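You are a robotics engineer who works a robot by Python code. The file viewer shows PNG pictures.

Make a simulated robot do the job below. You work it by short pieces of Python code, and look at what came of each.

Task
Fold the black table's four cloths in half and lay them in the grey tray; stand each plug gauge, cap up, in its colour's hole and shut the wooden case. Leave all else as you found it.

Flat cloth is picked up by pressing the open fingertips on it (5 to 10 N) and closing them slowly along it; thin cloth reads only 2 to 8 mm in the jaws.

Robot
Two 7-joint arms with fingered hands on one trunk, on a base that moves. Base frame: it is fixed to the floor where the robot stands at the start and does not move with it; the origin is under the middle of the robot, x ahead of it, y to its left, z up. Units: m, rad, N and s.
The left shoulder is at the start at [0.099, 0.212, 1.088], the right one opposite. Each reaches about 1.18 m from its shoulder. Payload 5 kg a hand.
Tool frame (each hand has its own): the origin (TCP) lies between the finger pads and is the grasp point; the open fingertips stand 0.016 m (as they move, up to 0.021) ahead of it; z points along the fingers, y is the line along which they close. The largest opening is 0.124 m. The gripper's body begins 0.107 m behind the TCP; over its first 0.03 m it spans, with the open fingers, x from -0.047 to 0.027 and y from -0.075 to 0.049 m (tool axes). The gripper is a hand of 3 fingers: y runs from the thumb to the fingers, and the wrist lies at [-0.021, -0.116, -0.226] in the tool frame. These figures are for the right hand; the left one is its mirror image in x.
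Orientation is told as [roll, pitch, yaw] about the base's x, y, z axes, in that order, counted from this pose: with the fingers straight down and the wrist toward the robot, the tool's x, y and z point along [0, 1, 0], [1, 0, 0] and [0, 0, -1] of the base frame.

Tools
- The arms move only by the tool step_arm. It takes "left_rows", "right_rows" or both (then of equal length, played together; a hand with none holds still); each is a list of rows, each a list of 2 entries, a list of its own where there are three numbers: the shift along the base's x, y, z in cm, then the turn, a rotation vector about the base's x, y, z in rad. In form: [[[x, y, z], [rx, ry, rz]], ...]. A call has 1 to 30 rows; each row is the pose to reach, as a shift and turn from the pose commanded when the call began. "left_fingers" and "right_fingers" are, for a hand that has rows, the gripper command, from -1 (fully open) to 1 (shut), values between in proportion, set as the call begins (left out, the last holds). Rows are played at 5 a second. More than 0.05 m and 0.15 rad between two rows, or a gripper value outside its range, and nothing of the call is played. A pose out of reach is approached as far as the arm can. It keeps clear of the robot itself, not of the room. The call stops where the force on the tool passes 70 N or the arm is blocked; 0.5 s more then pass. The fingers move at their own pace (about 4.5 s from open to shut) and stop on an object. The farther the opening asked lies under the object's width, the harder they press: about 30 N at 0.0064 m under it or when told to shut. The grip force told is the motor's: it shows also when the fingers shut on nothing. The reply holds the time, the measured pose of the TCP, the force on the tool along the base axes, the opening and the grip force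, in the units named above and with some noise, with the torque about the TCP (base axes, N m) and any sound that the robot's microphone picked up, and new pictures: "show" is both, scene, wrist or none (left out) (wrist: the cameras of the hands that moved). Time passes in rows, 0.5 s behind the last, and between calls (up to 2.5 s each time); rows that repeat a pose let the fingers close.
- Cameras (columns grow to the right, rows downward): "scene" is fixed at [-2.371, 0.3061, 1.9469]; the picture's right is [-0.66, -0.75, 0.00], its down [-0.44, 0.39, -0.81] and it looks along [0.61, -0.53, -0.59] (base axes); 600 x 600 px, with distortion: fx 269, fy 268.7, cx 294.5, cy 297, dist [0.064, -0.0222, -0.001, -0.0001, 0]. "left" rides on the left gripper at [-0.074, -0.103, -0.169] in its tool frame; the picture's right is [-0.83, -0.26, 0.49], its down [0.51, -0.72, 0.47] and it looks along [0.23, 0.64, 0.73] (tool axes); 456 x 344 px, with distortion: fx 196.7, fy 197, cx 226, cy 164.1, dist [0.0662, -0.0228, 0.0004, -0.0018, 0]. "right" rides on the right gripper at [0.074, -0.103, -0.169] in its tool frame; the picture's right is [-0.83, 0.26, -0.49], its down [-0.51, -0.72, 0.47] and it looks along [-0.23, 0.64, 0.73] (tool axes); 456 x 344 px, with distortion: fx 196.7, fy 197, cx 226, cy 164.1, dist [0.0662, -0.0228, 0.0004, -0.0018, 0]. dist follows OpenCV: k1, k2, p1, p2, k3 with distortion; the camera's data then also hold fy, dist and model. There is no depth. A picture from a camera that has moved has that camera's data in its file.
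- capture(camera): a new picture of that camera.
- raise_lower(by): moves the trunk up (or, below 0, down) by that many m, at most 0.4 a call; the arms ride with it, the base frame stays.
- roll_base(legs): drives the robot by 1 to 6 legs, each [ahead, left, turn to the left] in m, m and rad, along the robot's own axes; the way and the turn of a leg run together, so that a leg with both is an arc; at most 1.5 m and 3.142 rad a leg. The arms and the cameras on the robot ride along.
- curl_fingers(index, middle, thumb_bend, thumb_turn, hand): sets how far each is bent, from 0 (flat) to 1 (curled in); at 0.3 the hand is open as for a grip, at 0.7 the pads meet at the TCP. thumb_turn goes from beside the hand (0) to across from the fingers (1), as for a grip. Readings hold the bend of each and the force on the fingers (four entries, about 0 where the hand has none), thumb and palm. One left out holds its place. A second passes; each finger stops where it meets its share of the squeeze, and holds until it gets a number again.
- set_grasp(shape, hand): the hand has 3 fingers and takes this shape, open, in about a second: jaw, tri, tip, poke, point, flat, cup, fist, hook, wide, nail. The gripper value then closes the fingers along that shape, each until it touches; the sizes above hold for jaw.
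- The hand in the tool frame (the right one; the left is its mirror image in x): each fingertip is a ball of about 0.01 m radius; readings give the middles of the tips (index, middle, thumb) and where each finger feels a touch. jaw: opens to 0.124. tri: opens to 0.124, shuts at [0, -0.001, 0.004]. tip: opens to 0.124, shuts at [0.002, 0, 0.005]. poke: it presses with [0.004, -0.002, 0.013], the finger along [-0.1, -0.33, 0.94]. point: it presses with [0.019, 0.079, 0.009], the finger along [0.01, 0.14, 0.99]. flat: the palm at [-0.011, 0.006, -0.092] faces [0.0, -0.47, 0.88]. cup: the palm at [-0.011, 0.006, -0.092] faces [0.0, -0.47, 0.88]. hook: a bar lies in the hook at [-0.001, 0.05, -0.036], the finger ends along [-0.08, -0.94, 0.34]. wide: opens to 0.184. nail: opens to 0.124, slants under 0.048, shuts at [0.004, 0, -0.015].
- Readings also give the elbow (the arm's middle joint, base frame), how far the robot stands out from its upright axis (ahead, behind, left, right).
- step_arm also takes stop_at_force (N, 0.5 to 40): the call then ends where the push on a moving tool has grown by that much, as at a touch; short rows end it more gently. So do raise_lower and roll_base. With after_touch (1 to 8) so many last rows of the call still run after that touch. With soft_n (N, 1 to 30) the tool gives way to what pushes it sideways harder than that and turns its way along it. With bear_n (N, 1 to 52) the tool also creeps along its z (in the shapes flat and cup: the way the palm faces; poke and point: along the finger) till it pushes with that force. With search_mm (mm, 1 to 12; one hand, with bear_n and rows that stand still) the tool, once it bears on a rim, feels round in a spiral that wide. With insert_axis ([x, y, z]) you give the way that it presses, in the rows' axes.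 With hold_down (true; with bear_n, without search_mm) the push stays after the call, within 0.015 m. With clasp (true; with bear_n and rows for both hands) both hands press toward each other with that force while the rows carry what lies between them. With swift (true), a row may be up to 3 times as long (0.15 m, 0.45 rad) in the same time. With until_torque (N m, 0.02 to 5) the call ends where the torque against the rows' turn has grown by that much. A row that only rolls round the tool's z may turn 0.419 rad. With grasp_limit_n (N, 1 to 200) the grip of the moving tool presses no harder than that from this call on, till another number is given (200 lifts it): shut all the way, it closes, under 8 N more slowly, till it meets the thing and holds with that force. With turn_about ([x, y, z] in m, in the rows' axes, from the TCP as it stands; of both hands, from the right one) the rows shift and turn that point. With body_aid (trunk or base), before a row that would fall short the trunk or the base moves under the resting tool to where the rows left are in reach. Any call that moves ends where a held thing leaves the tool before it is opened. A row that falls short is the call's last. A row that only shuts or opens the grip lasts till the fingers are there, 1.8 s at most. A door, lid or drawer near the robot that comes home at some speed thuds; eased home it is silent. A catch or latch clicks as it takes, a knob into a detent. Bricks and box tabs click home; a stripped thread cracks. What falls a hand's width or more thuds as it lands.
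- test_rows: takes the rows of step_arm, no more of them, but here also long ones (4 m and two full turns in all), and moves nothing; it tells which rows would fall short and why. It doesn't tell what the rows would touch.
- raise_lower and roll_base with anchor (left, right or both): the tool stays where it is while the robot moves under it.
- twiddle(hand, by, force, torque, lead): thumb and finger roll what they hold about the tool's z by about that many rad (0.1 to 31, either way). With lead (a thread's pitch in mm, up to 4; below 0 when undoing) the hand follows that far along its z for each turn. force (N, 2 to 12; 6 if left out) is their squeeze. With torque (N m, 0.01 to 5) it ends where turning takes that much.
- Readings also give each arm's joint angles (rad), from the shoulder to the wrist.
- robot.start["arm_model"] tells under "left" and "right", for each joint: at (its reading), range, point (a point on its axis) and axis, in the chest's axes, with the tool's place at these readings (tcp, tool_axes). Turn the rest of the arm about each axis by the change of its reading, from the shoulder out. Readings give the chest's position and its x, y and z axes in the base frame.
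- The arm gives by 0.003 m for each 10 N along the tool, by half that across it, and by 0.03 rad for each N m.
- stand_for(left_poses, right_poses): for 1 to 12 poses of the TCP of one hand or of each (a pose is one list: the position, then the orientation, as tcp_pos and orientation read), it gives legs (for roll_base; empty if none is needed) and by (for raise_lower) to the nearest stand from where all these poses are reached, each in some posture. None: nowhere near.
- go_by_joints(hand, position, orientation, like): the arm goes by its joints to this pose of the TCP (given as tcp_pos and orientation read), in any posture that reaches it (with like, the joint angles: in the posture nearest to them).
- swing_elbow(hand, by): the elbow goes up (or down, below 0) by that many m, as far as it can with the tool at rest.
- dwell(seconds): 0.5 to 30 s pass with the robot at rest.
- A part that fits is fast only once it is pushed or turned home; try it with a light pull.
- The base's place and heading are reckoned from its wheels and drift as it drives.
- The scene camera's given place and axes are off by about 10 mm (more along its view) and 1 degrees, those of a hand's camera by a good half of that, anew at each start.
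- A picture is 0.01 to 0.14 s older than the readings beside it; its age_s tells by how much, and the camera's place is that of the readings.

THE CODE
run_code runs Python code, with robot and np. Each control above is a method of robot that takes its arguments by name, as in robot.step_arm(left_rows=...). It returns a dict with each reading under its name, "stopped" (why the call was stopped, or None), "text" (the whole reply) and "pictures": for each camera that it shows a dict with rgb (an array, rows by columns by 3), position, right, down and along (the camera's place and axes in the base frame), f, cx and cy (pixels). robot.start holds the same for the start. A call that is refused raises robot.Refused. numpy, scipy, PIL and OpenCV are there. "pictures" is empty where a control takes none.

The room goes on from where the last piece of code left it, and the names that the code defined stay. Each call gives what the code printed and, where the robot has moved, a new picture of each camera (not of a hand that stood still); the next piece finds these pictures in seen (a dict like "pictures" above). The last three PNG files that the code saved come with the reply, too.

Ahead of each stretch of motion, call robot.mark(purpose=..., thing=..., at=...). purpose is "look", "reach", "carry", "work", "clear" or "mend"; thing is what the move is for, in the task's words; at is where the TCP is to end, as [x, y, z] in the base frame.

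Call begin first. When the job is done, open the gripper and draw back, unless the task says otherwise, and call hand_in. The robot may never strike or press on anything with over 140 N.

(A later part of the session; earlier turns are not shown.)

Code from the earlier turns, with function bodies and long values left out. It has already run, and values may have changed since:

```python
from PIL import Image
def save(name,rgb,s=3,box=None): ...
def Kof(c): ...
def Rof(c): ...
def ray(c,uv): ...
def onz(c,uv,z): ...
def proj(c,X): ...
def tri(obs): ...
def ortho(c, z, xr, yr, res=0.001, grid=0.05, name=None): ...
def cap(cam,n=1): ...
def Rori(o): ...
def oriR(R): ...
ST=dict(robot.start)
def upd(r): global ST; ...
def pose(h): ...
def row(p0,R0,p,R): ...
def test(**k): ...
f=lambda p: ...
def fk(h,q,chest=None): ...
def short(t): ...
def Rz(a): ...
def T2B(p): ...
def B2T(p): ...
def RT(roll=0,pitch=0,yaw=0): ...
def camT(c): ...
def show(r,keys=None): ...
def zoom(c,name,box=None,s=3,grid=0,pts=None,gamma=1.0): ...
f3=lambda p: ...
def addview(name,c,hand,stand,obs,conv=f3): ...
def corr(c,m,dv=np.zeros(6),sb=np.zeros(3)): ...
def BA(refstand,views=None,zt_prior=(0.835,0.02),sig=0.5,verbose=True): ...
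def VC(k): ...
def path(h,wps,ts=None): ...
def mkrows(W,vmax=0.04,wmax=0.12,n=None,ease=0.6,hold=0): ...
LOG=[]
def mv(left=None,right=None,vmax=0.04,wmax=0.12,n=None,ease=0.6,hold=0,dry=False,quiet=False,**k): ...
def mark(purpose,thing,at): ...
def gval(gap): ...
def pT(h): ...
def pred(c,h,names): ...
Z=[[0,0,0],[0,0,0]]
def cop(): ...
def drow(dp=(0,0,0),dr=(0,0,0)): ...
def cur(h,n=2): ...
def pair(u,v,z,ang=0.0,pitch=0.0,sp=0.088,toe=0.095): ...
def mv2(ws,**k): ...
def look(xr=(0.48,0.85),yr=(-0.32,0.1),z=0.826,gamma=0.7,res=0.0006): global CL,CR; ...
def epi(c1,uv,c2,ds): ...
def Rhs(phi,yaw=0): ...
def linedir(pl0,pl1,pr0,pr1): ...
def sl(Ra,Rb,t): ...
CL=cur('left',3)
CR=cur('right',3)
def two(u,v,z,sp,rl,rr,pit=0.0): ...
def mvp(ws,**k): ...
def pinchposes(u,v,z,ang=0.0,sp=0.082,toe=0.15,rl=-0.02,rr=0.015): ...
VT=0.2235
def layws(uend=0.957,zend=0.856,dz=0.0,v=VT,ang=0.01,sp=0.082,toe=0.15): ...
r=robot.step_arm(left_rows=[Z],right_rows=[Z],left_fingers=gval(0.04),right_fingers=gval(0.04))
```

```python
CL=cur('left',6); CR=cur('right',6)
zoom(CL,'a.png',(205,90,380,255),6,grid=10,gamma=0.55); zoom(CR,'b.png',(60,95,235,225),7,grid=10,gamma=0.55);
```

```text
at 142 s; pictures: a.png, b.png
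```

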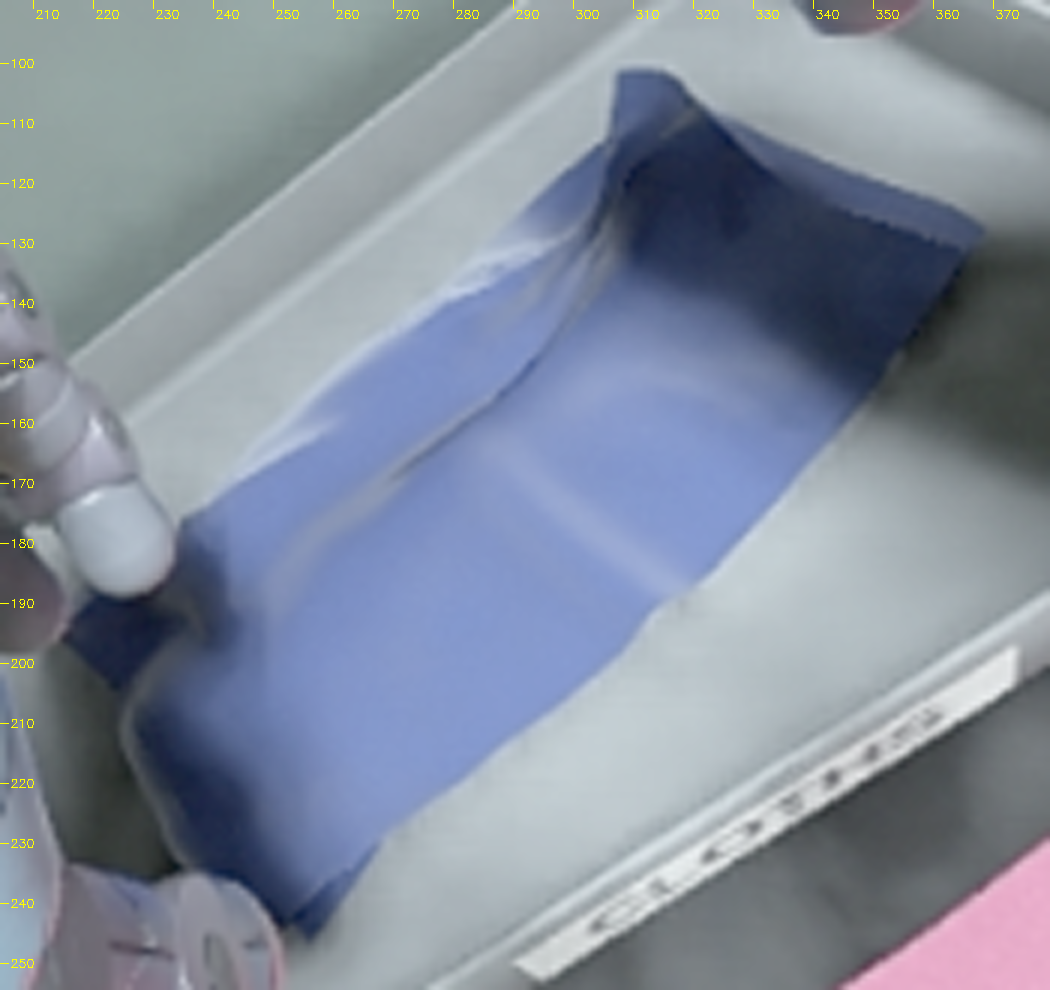

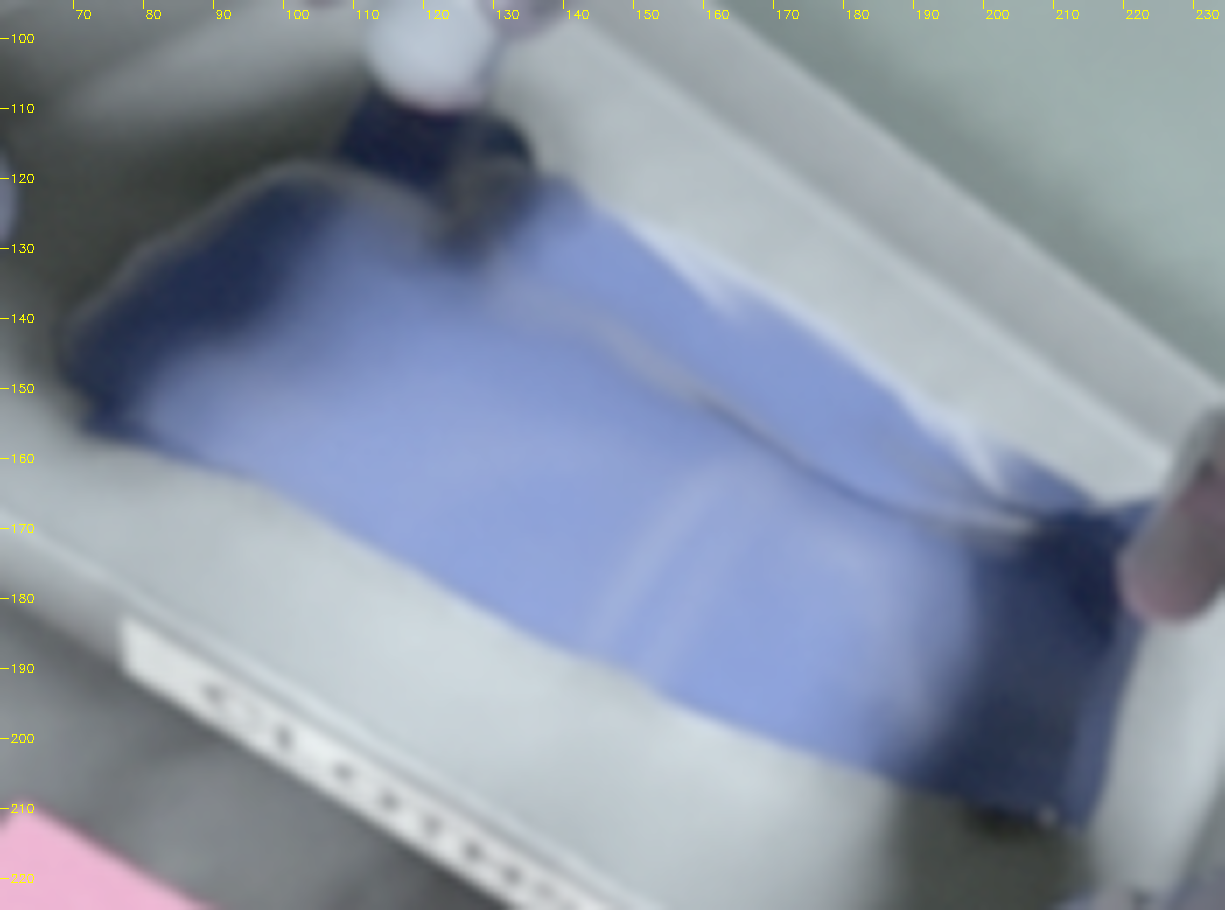

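```python
def pinch_down(u,v,ang,name,via=None,gap=0.05,sp=0.086,toe=0.11):
    mark('reach',name,(u,v+sp,0.84))
    a=pinchposes(u,v,0.885,ang,sp,toe,-0.012,0.006); b=pinchposes(u,v,0.846,ang,sp,toe,-0.012,0.006)
    vs=[pinchposes(*w,ang,sp,toe,0,0) for w in (via or [])]
    mv(left=[w[0] for w in vs]+[a[0],b[0]],right=[w[1] for w in vs]+[a[1],b[1]],vmax=0.035,left_fingers=gval(gap),right_fingers=gval(gap),quiet=True)
    r=robot.step_arm(left_rows=[Z]*5,right_rows=[Z]*5,bear_n=7); show(r); cop()
    print(ST['left_fingertips'],ST['right_fingertips'])
pinch_down(0.659,0.146,-0.018,'pink cloth',via=[(0.72,0.16,0.945)])
look(xr=(0.48,0.85),yr=(-0.05,0.35))
```

```text
t 146.5 stopped: None
left T [0.66   0.2313 0.8397] ori [-0.012 -0.003 -0.125] F [1.6 1.3 7.8] gap 0.0493 grip 0.0 ff [0.1, 0.0, 0.0, 0.1, 0.2, 0.0] elbow [0.36 0.66 1.14]
right T [0.6565 0.0602 0.8373] ori [ 0.011 -0.002  0.091] F [1.1 0.3 7.4] gap 0.0509 grip 0.0 ff [3.6, 1.2, 0.0, 0.0, 2.6, 0.1] elbow [ 0.5  -0.41  1.02]
base T [-0.003  0.048] 0.0087
  > left joints allow a turn about the tool's z of: [4.014, -1.745]
  > right joints allow a turn about the tool's z of: [1.571, -4.189]
left [1.58 1.25 7.8 ] cop u,v 0.008 -0.001 [None, None, [-0.0054, -0.0174, 0.0155]]
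right [1.11 0.25 7.4 ] cop u,v 0.011 0.007 [[0.0129, 0.0364, 0.016], [-0.0131, 0.0318, 0.0154], [0.0049, -0.0402, 0.016]]
[[-0.0094, 0.0341, 0.0056], [0.0164, 0.0351, 0.0047], [0.0003, -0.0353, 0.0039]] [[0.0086, 0.0358, 0.0036], [-0.0155, 0.0349, 0.0038], [0.0, -0.0361, 0.0024]]
at 147 s; pictures: scene, right, left, a.png, b.png, c.png
```

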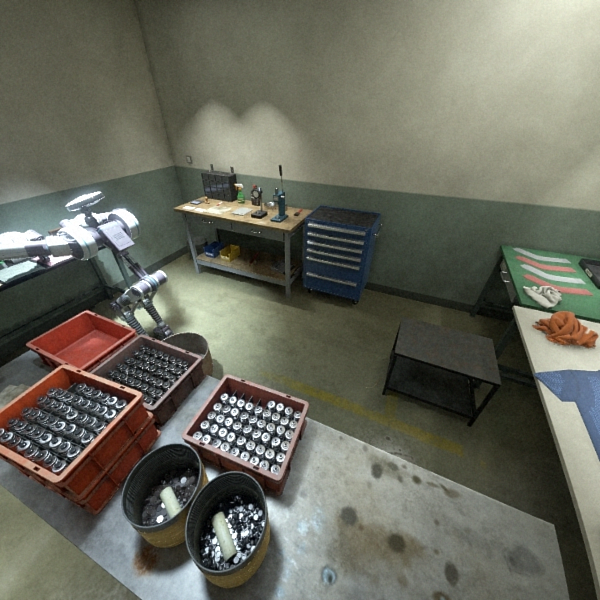

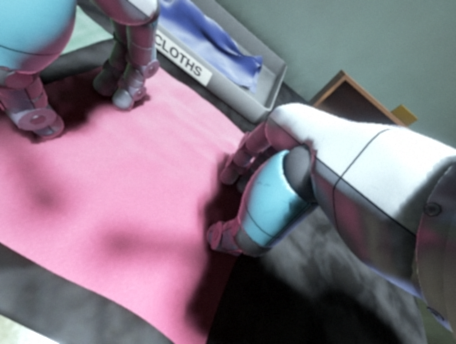

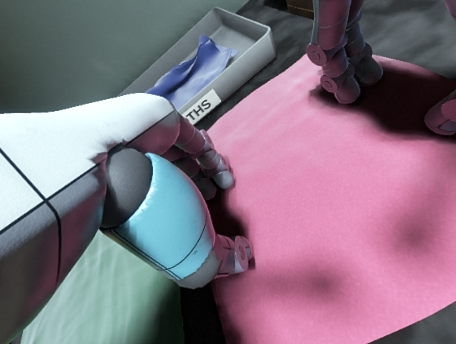

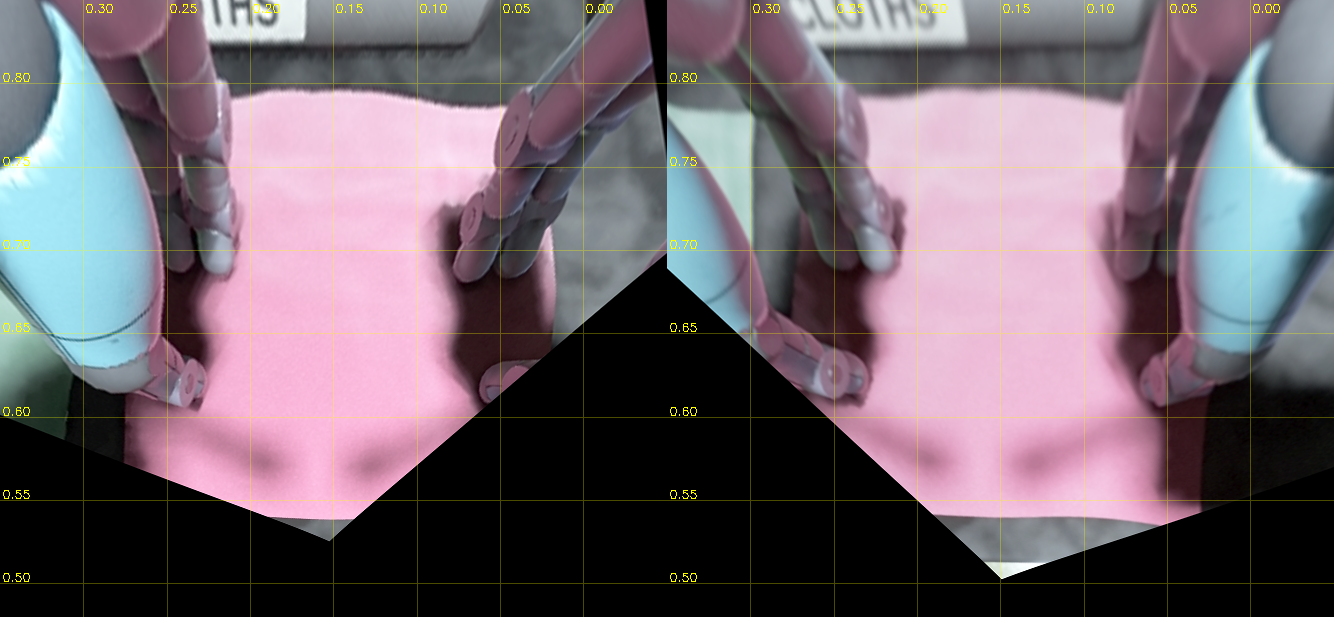

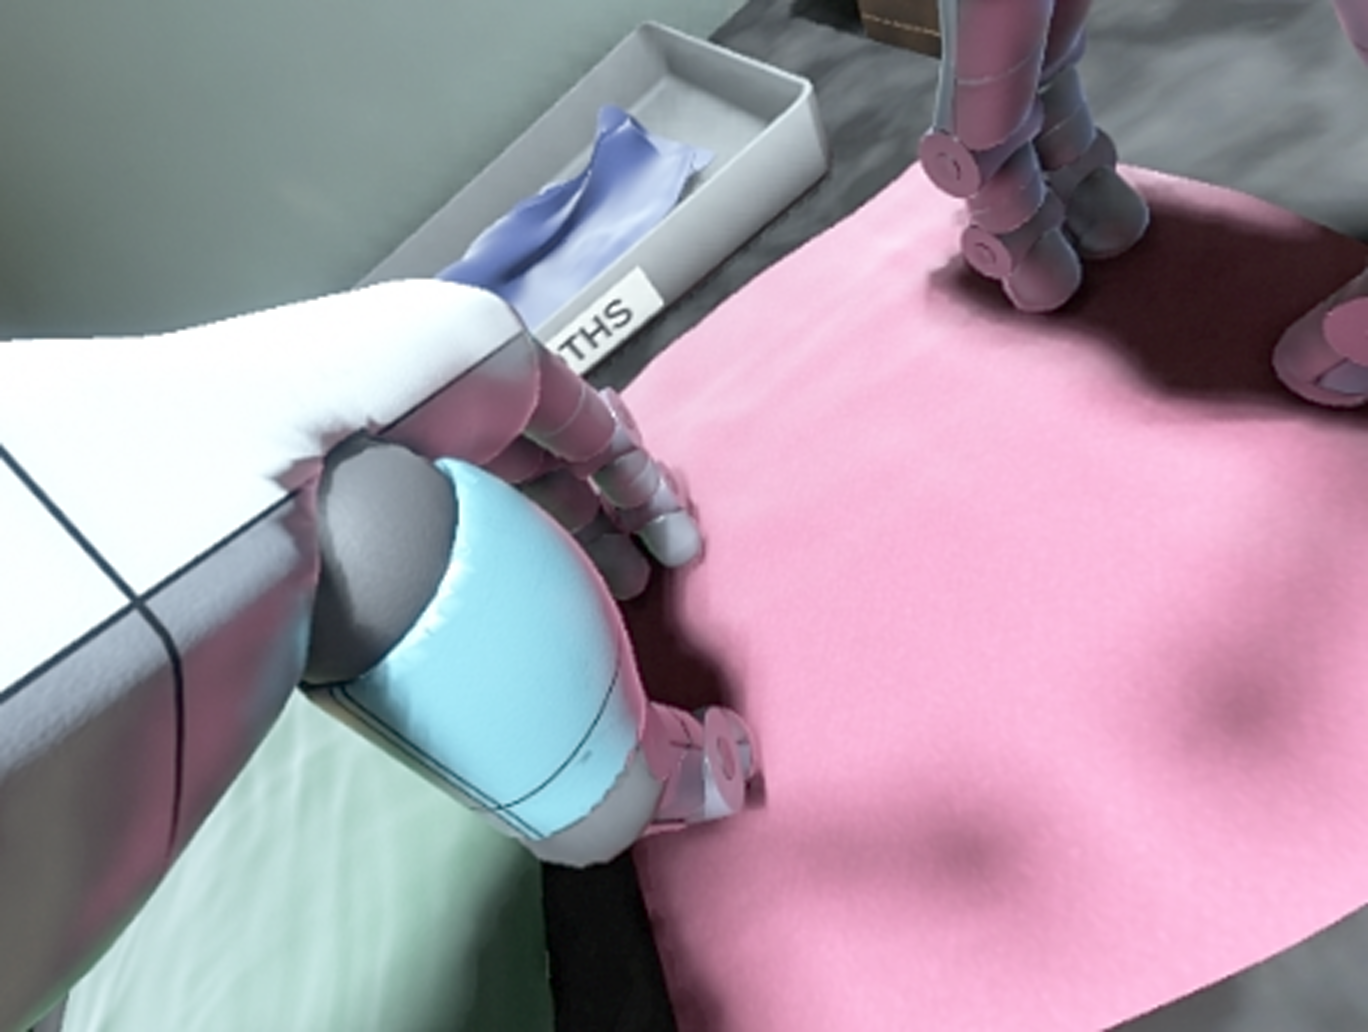

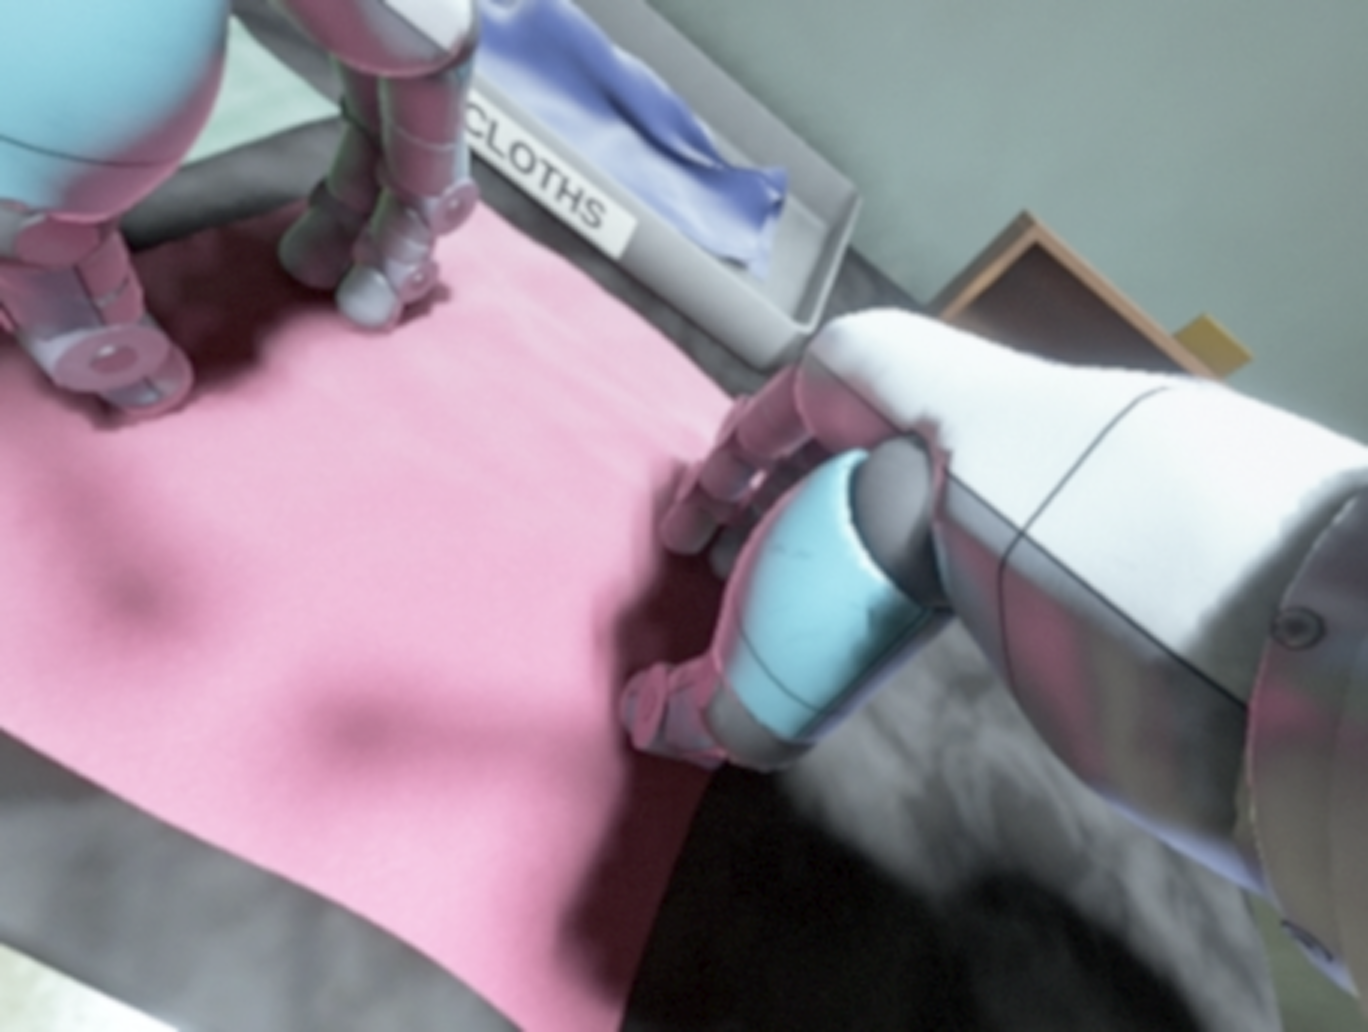

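```python
print('blue crease end',tri([(CL,f3((612,107))),(CR,f3((783,168)))]),'mid',tri([(CL,f3((548,185))),(CR,f3((660,72)))]))
def pinch_close(n=12,bear=6.5,lim=22):
    rows=[drow((0,0,0),(0,-0.004,0))]*n
    r=robot.step_arm(left_rows=rows,right_rows=rows,bear_n=bear,left_fingers=1,right_fingers=1,grasp_limit_n=lim); show(r); cop()
    print(ST['left_fingertips'],ST['right_fingertips'])
pinch_close()
look(xr=(0.48,0.85),yr=(-0.05,0.35))
```

```text
blue crease end (array([0.94065133, 0.12497238, 0.87245684]), [0.0015602438707107151, 0.0015602438707112113]) mid (array([0.7722576 , 0.1780078 , 0.92710911]), [0.004036024798863441, 0.004036024798863583])
t 149.4 stopped: None
left T [0.66   0.2313 0.8383] ori [-0.012 -0.011 -0.127] F [1.7 1.6 7.9] gap 0.0104 grip 21.8 ff [0.1, 0.1, 0.0, 0.1, 0.1, 0.0] elbow [0.35 0.66 1.13]
right T [0.6572 0.06   0.8391] ori [ 0.01  -0.009  0.091] F [3.1 1.2 7.8] gap 0.0 grip 21.6 ff [0.0, 0.0, 0.1, 0.0, 0.1, 0.0] elbow [ 0.5  -0.41  1.02]
base T [-0.003  0.048] 0.0087
  > left joints allow a turn about the tool's z of: [4.014, -1.745]
  > right joints allow a turn about the tool's z of: [1.571, -4.363]
left [1.75 1.61 7.9 ] cop u,v 0.003 -0.01 [None, None, [-0.0054, -0.0174, 0.0155]]
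right [3.1 1.2 7.8] cop u,v 0.012 -0.008 [[0.0129, 0.0364, 0.016], [-0.0131, 0.0318, 0.0154], [0.0049, -0.0402, 0.016]]
[[-0.0084, 0.0071, 0.0032], [0.0147, 0.0124, 0.0018], [0.0004, -0.004, -0.0001]] [[0.0076, 0.0127, 0.0039], [-0.0157, 0.0055, 0.0054], [0.0011, -0.0047, 0.0024]]
at 150 s; pictures: scene, right, left, a.png, b.png, c.png
```

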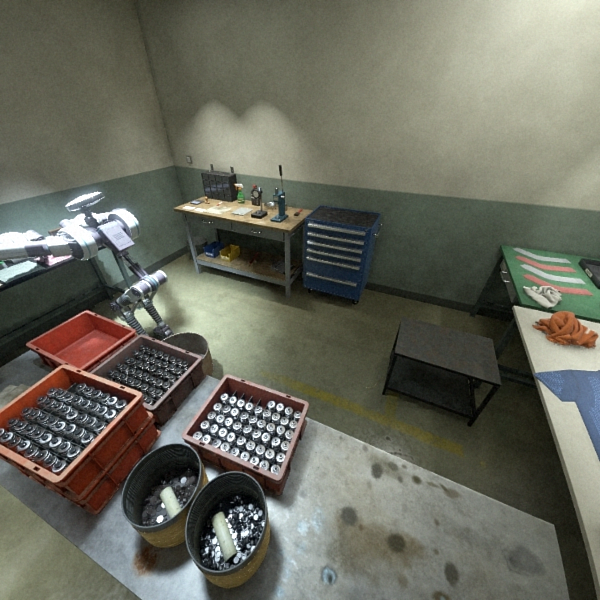

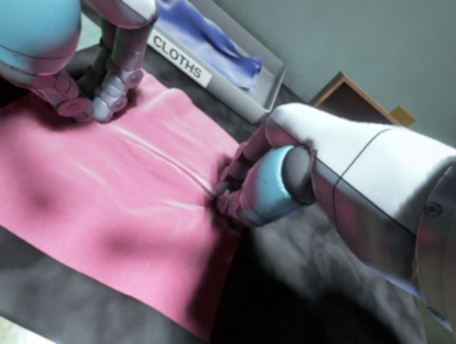

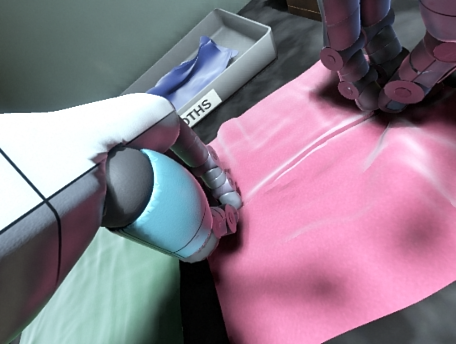

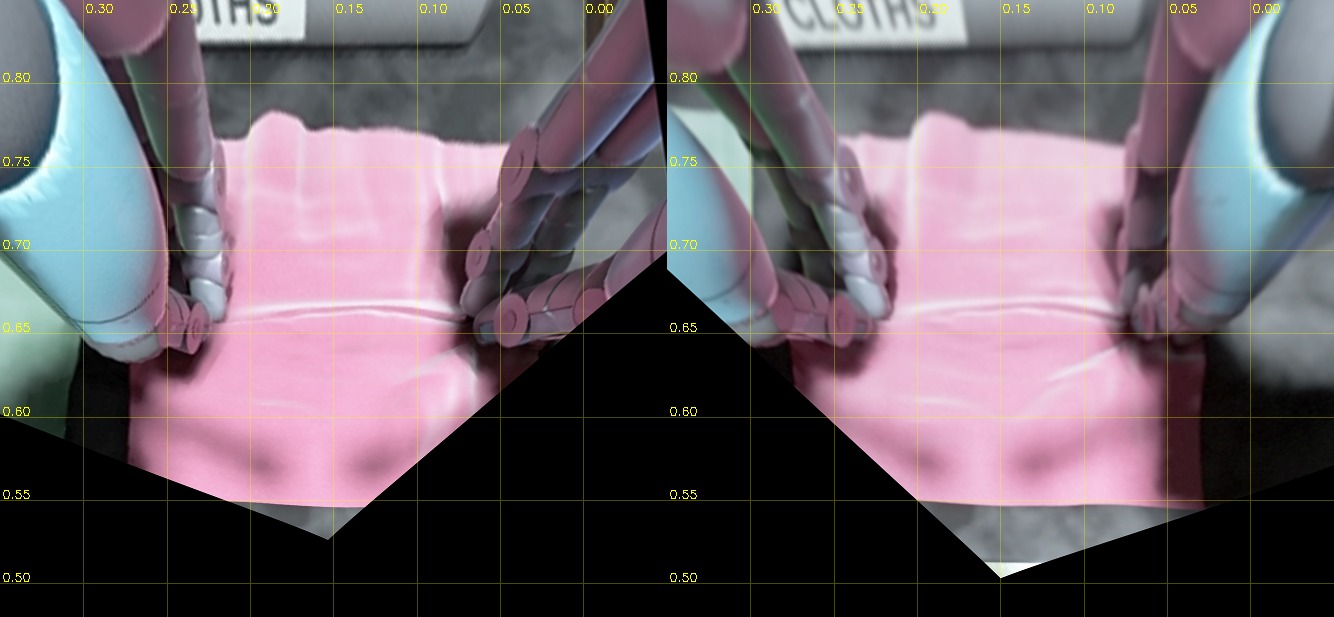

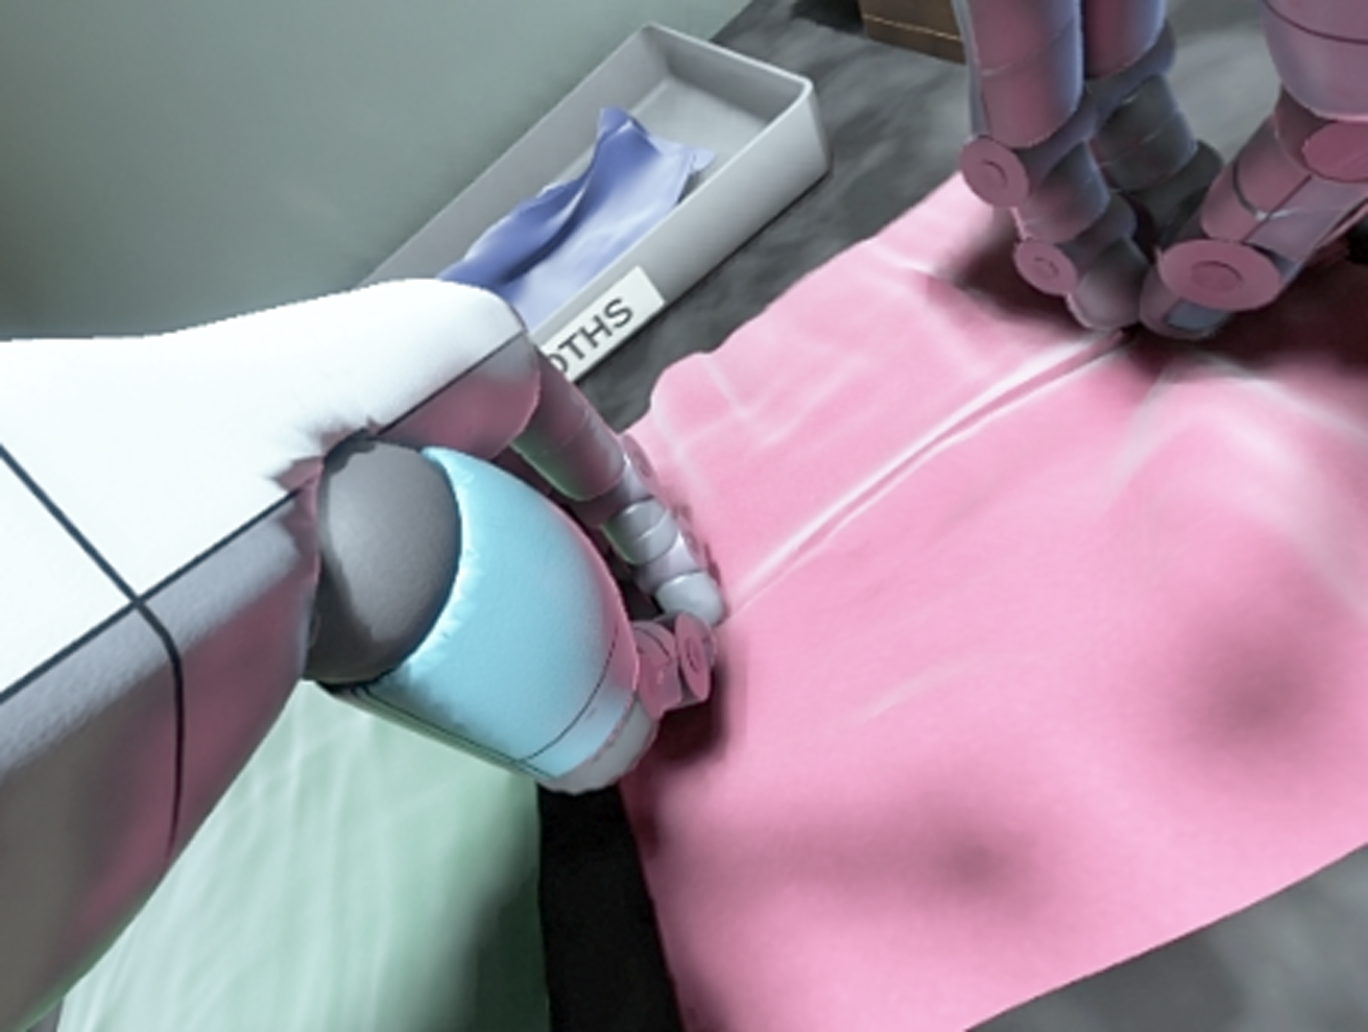

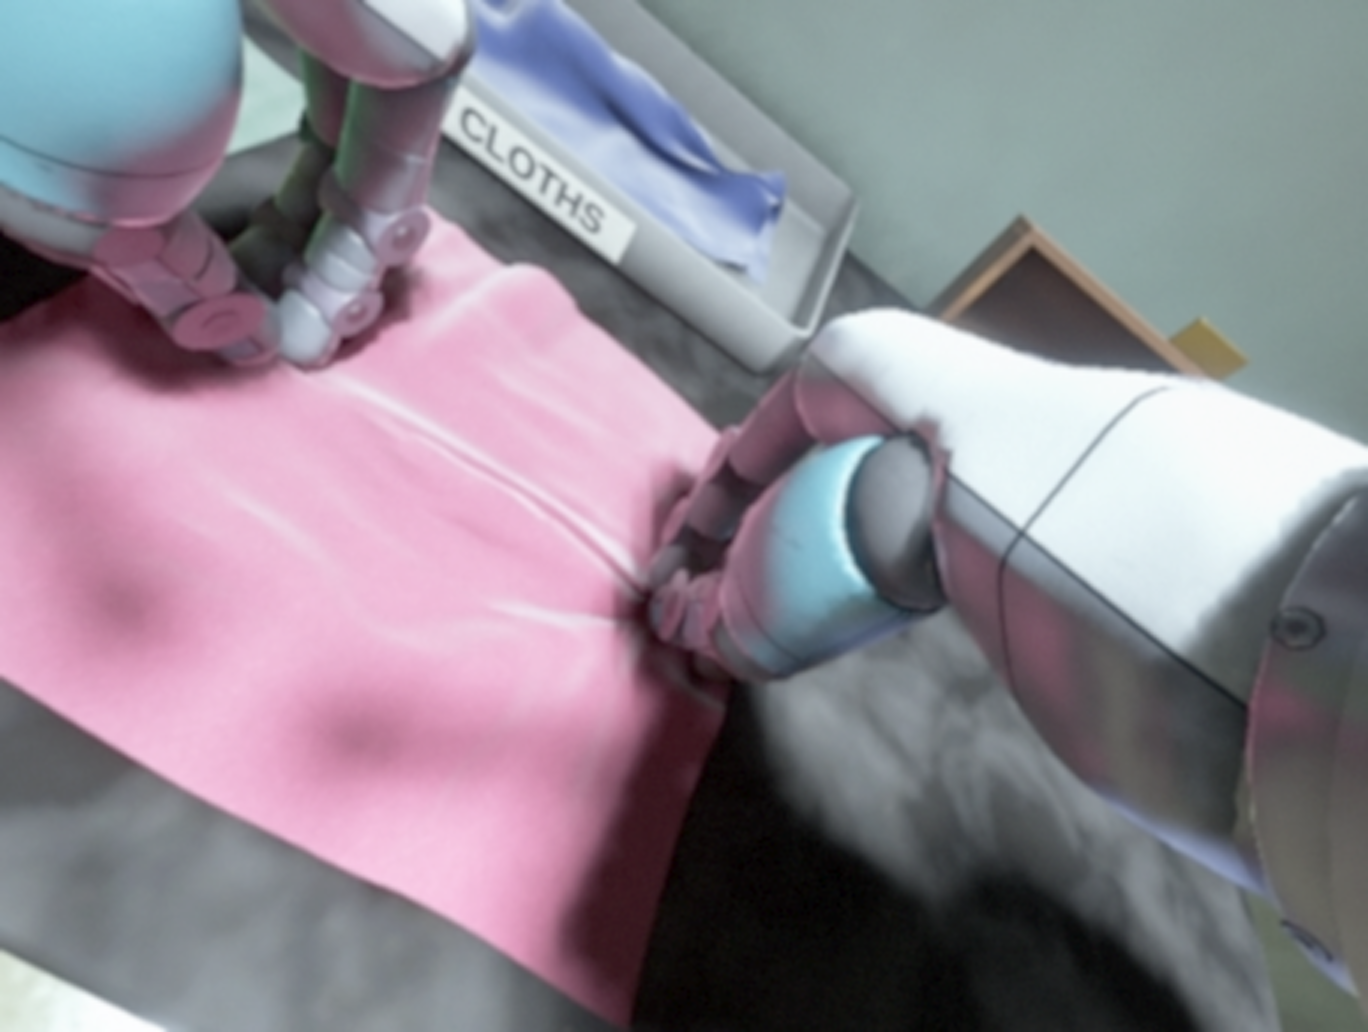

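```python
print(pT('left'),pT('right'))
print(layws(dz=0.015))
```

```text
[0.6600077  0.23134381 0.8383    ] [0.65721886 0.05996562 0.8391    ]
[(0.795, 0.2235, 0.967, 0.01, 0, 0.082, 0.15), (0.855, 0.2235, 0.9470000000000001, 0.01, 0, 0.082, 0.15), (0.9, 0.2235, 0.9075, 0.01, -0.03, 0.082, 0.15), (0.9369999999999999, 0.2235, 0.87, 0.01, -0.08, 0.082, 0.15), (0.957, 0.2235, 0.856, 0.01, -0.1, 0.082, 0.15)]
at 150 s; pictures: none, as the robot has not moved
```

```python
mark('work','pink cloth: fold in half',(0.66,0.2313,0.91))
zs=[0.004,0.010,0.018,0.028,0.040,0.052,0.064,0.072]
r=robot.step_arm(left_rows=[drow((0,0,z)) for z in zs],right_rows=[drow((0,0,z)) for z in zs]); show(r)
look(xr=(0.48,0.85),yr=(-0.05,0.35))
```

```text
t 150.9 stopped: stopped in row 4 (left hand): the held thing left the tool; the commanded pose is now the measured one
left T [0.6598 0.2313 0.8604] ori [-0.012 -0.005 -0.127] F [-0.1  0.3 -0.1] gap 0.0 grip 0.3 ff [0.1, 0.1, 0.0, 0.1, 0.0, 0.1] elbow [0.35 0.66 1.14]
right T [0.6565 0.06   0.8613] ori [ 0.01  -0.004  0.091] F [ 0.1  0.4 -0.7] gap 0.0 grip 22.0 ff [0.1, 0.0, 0.1, 0.1, 0.0, 0.0] elbow [ 0.5  -0.41  1.03]
base T [-0.003  0.048] 0.0087
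  > left joints allow a turn about the tool's z of: [4.014, -1.745]
  > right joints allow a turn about the tool's z of: [1.571, -4.189]
  > stopped in row 4 (left hand): the held thing left the tool; the commanded pose is now the measured one
at 151 s; pictures: scene, right, left, a.png, b.png, c.png
```

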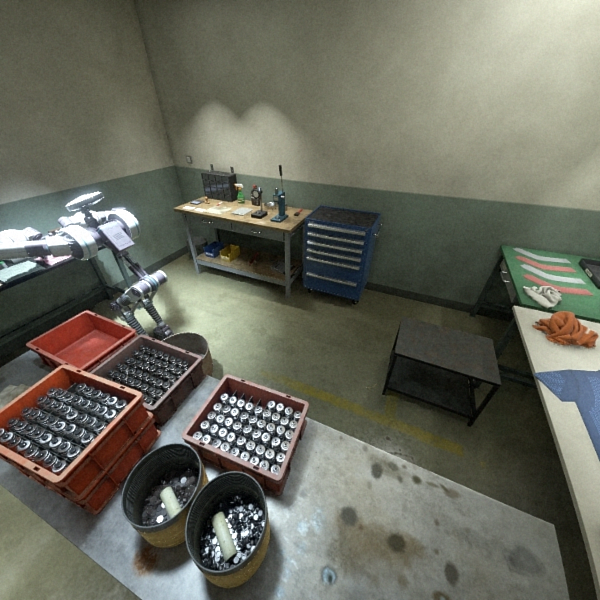

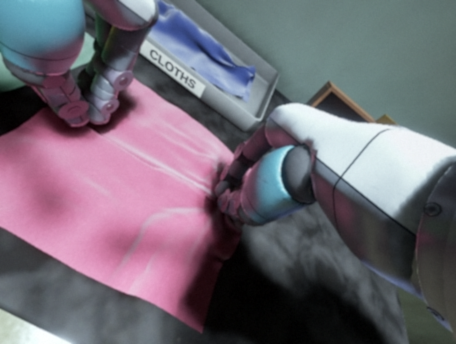

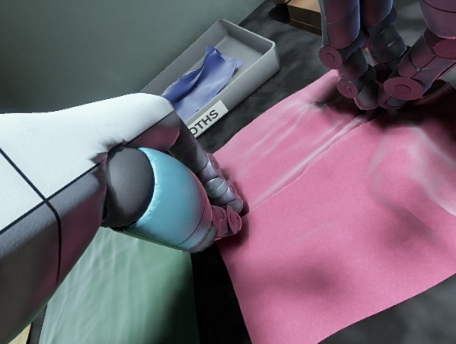

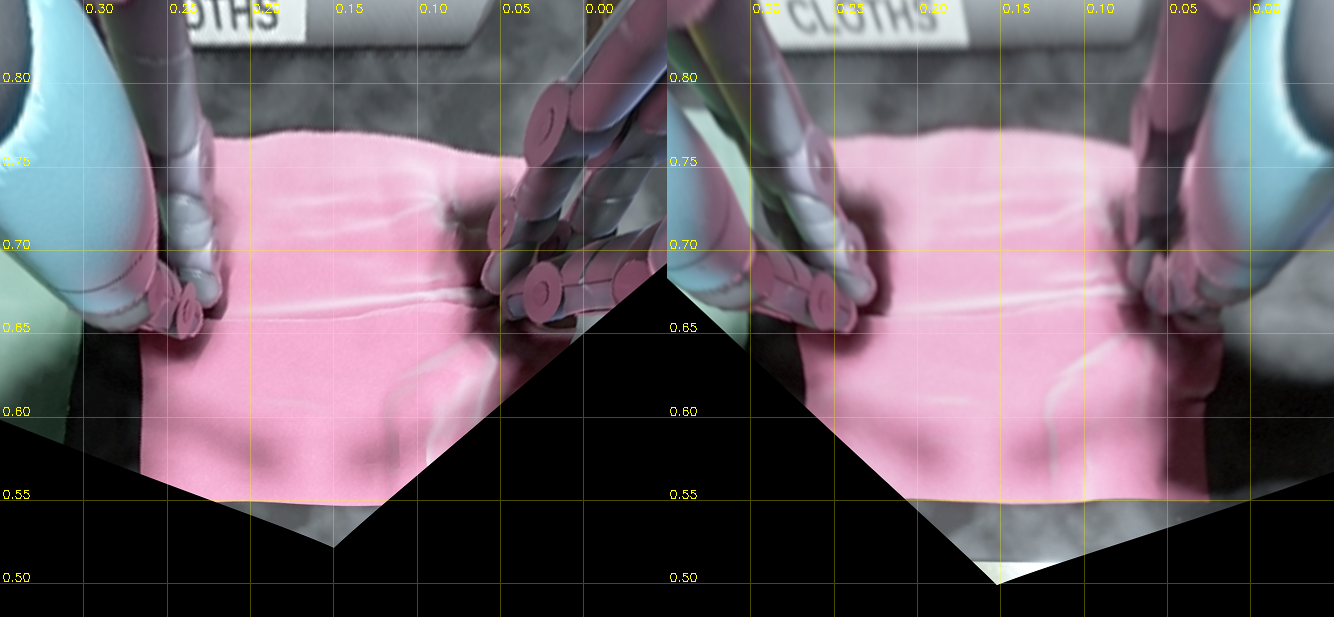

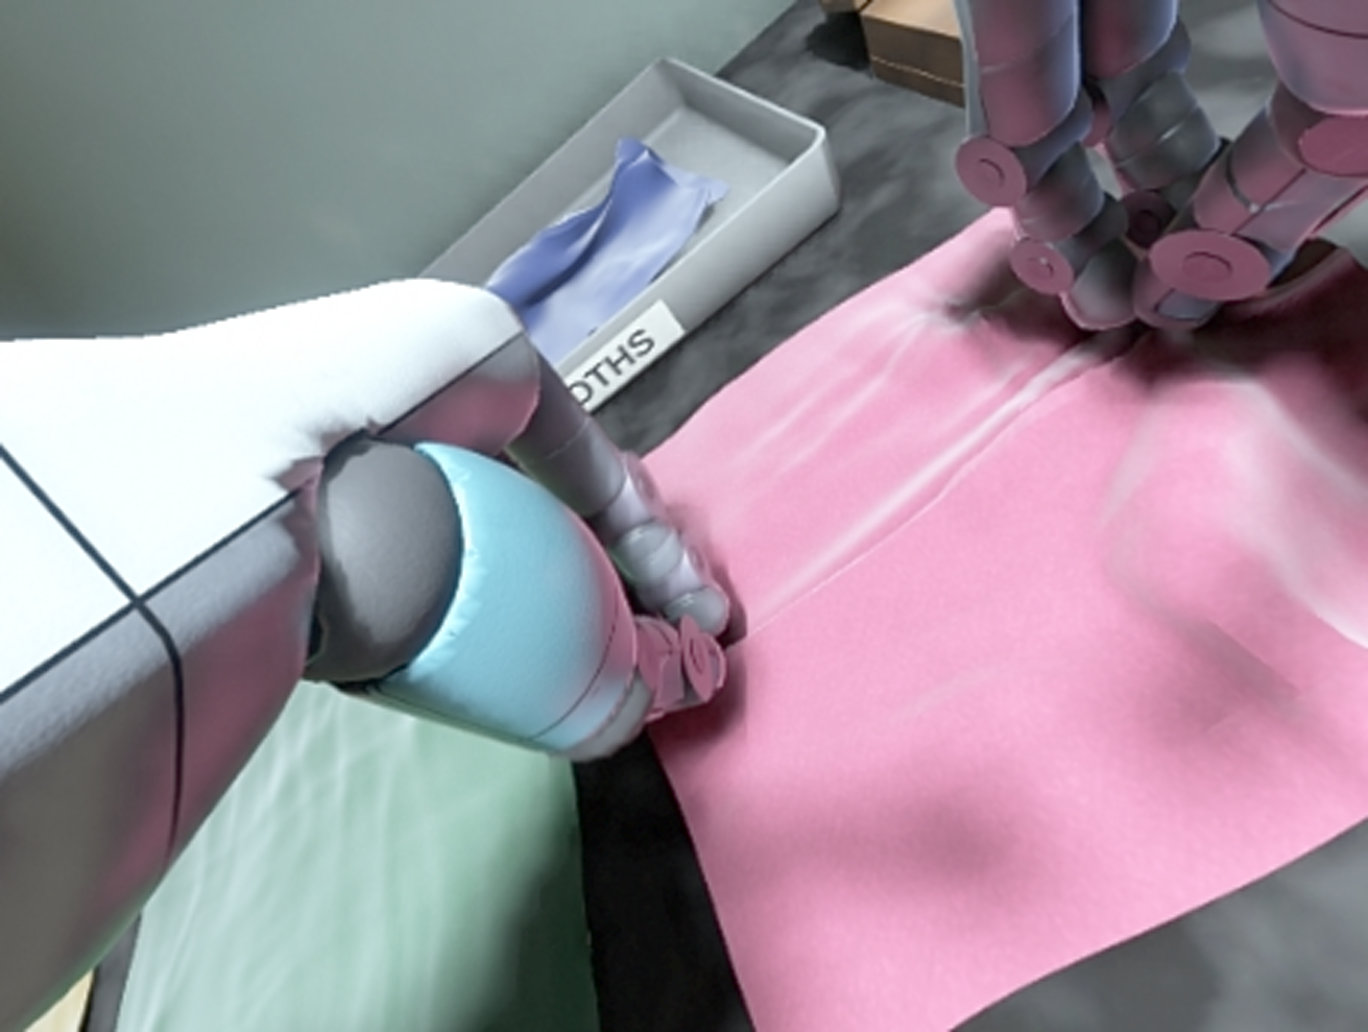

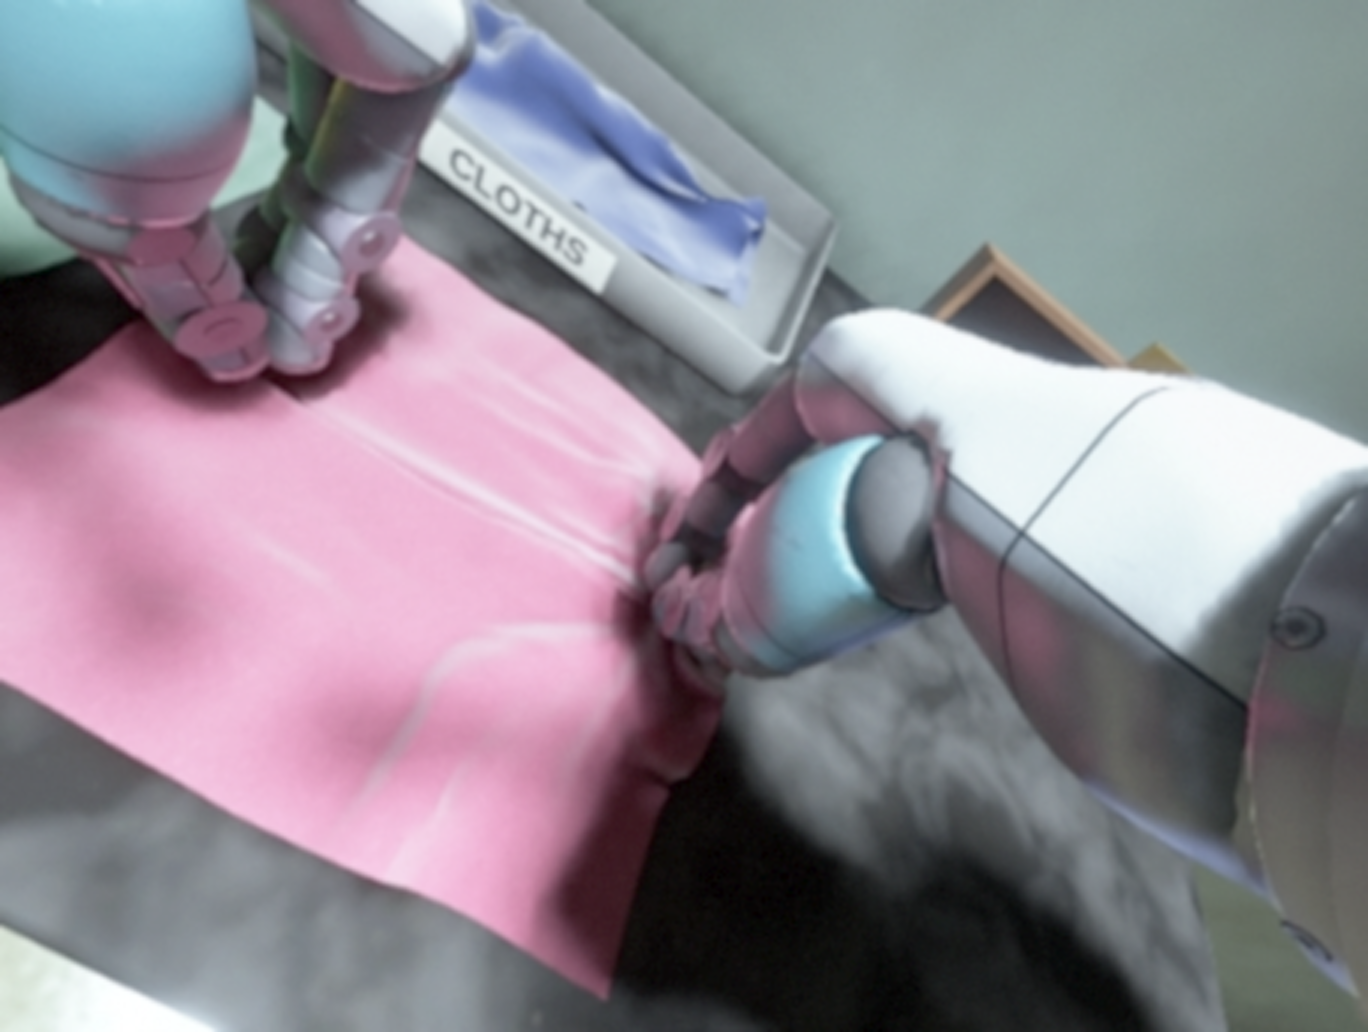

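```python
for k in ST:
    if k.startswith('left') or k.startswith('right'): print(k,ST[k])
print(len(LOG))
zoom(CR,'b.png',box=(40,70,240,220),s=6,gamma=0.8); zoom(CL,'c.png',box=(200,70,440,250),s=5,gamma=0.8)
im=[ortho(dict(c,rgb=(255*(c['rgb']/255.)**1.3).astype(np.uint8)),0.828,(0.60,0.74),(0.03,0.29),res=0.0002,grid=0.02) for c in(CL,CR)]
Image.fromarray(np.vstack(im)).save('a.png')
```

```text
left_tcp_pos [0.5002, 0.4885, 0.8604]
left_orientation [-0.012, -0.005, 0.309]
left_ft_force [-0.2, 0.2, -0.1]
left_moment [-0.05, -0.04, -0.03]
left_finger_gap 0.0
left_gripper_force 0.3
left_shape jaw
left_bend [0.69, 0.7, 0.7, 1.0]
left_finger forces [0.1, 0.1, 0.0, 0.1, 0.0, 0.1]
left_fingertips [[-0.0084, 0.0059, 0.0058], [0.0151, 0.0095, 0.0049], [0.001, -0.0087, 0.0039]]
left_joint angles [2.443, 1.058, -1.855, 2.279, 1.002, -1.155, 1.243]
left_elbow [0.0391, 0.7511, 1.1419]
right_tcp_pos [0.5696, 0.3318, 0.8613]
right_orientation [0.01, -0.004, 0.527]
right_ft_force [-0.1, 0.4, -0.7]
right_moment [-0.02, -0.04, -0.03]
right_finger_gap 0.0
right_gripper_force 22.0
right_shape jaw
right_bend [0.7, 0.73, 0.7, 1.0]
right_finger forces [0.1, 0.0, 0.1, 0.1, 0.0, 0.0]
right_fingertips [[0.0094, 0.012, 0.0038], [-0.0148, -0.0046, 0.0019], [0.001, -0.0001, 0.0012]]
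right_joint angles [2.056, 0.634, -1.419, 2.203, 0.869, -1.602, 1.426]
right_elbow [0.6309, -0.1611, 1.0341]
right joints allow a turn about the tool's z of [1.571, -4.189]
left joints allow a turn about the tool's z of [4.014, -1.745]
left_mean force [1.01, 0.63, 5.9]
left_touch [None, None, [-0.0054, -0.0174, 0.0155]]
right_mean force [2.28, 2.33, 7.1]
right_touch [[0.0129, 0.0364, 0.016], [-0.0131, 0.0318, 0.0154], [0.0049, -0.0402, 0.016]]
31
at 151 s; pictures: b.png, c.png, a.png
```

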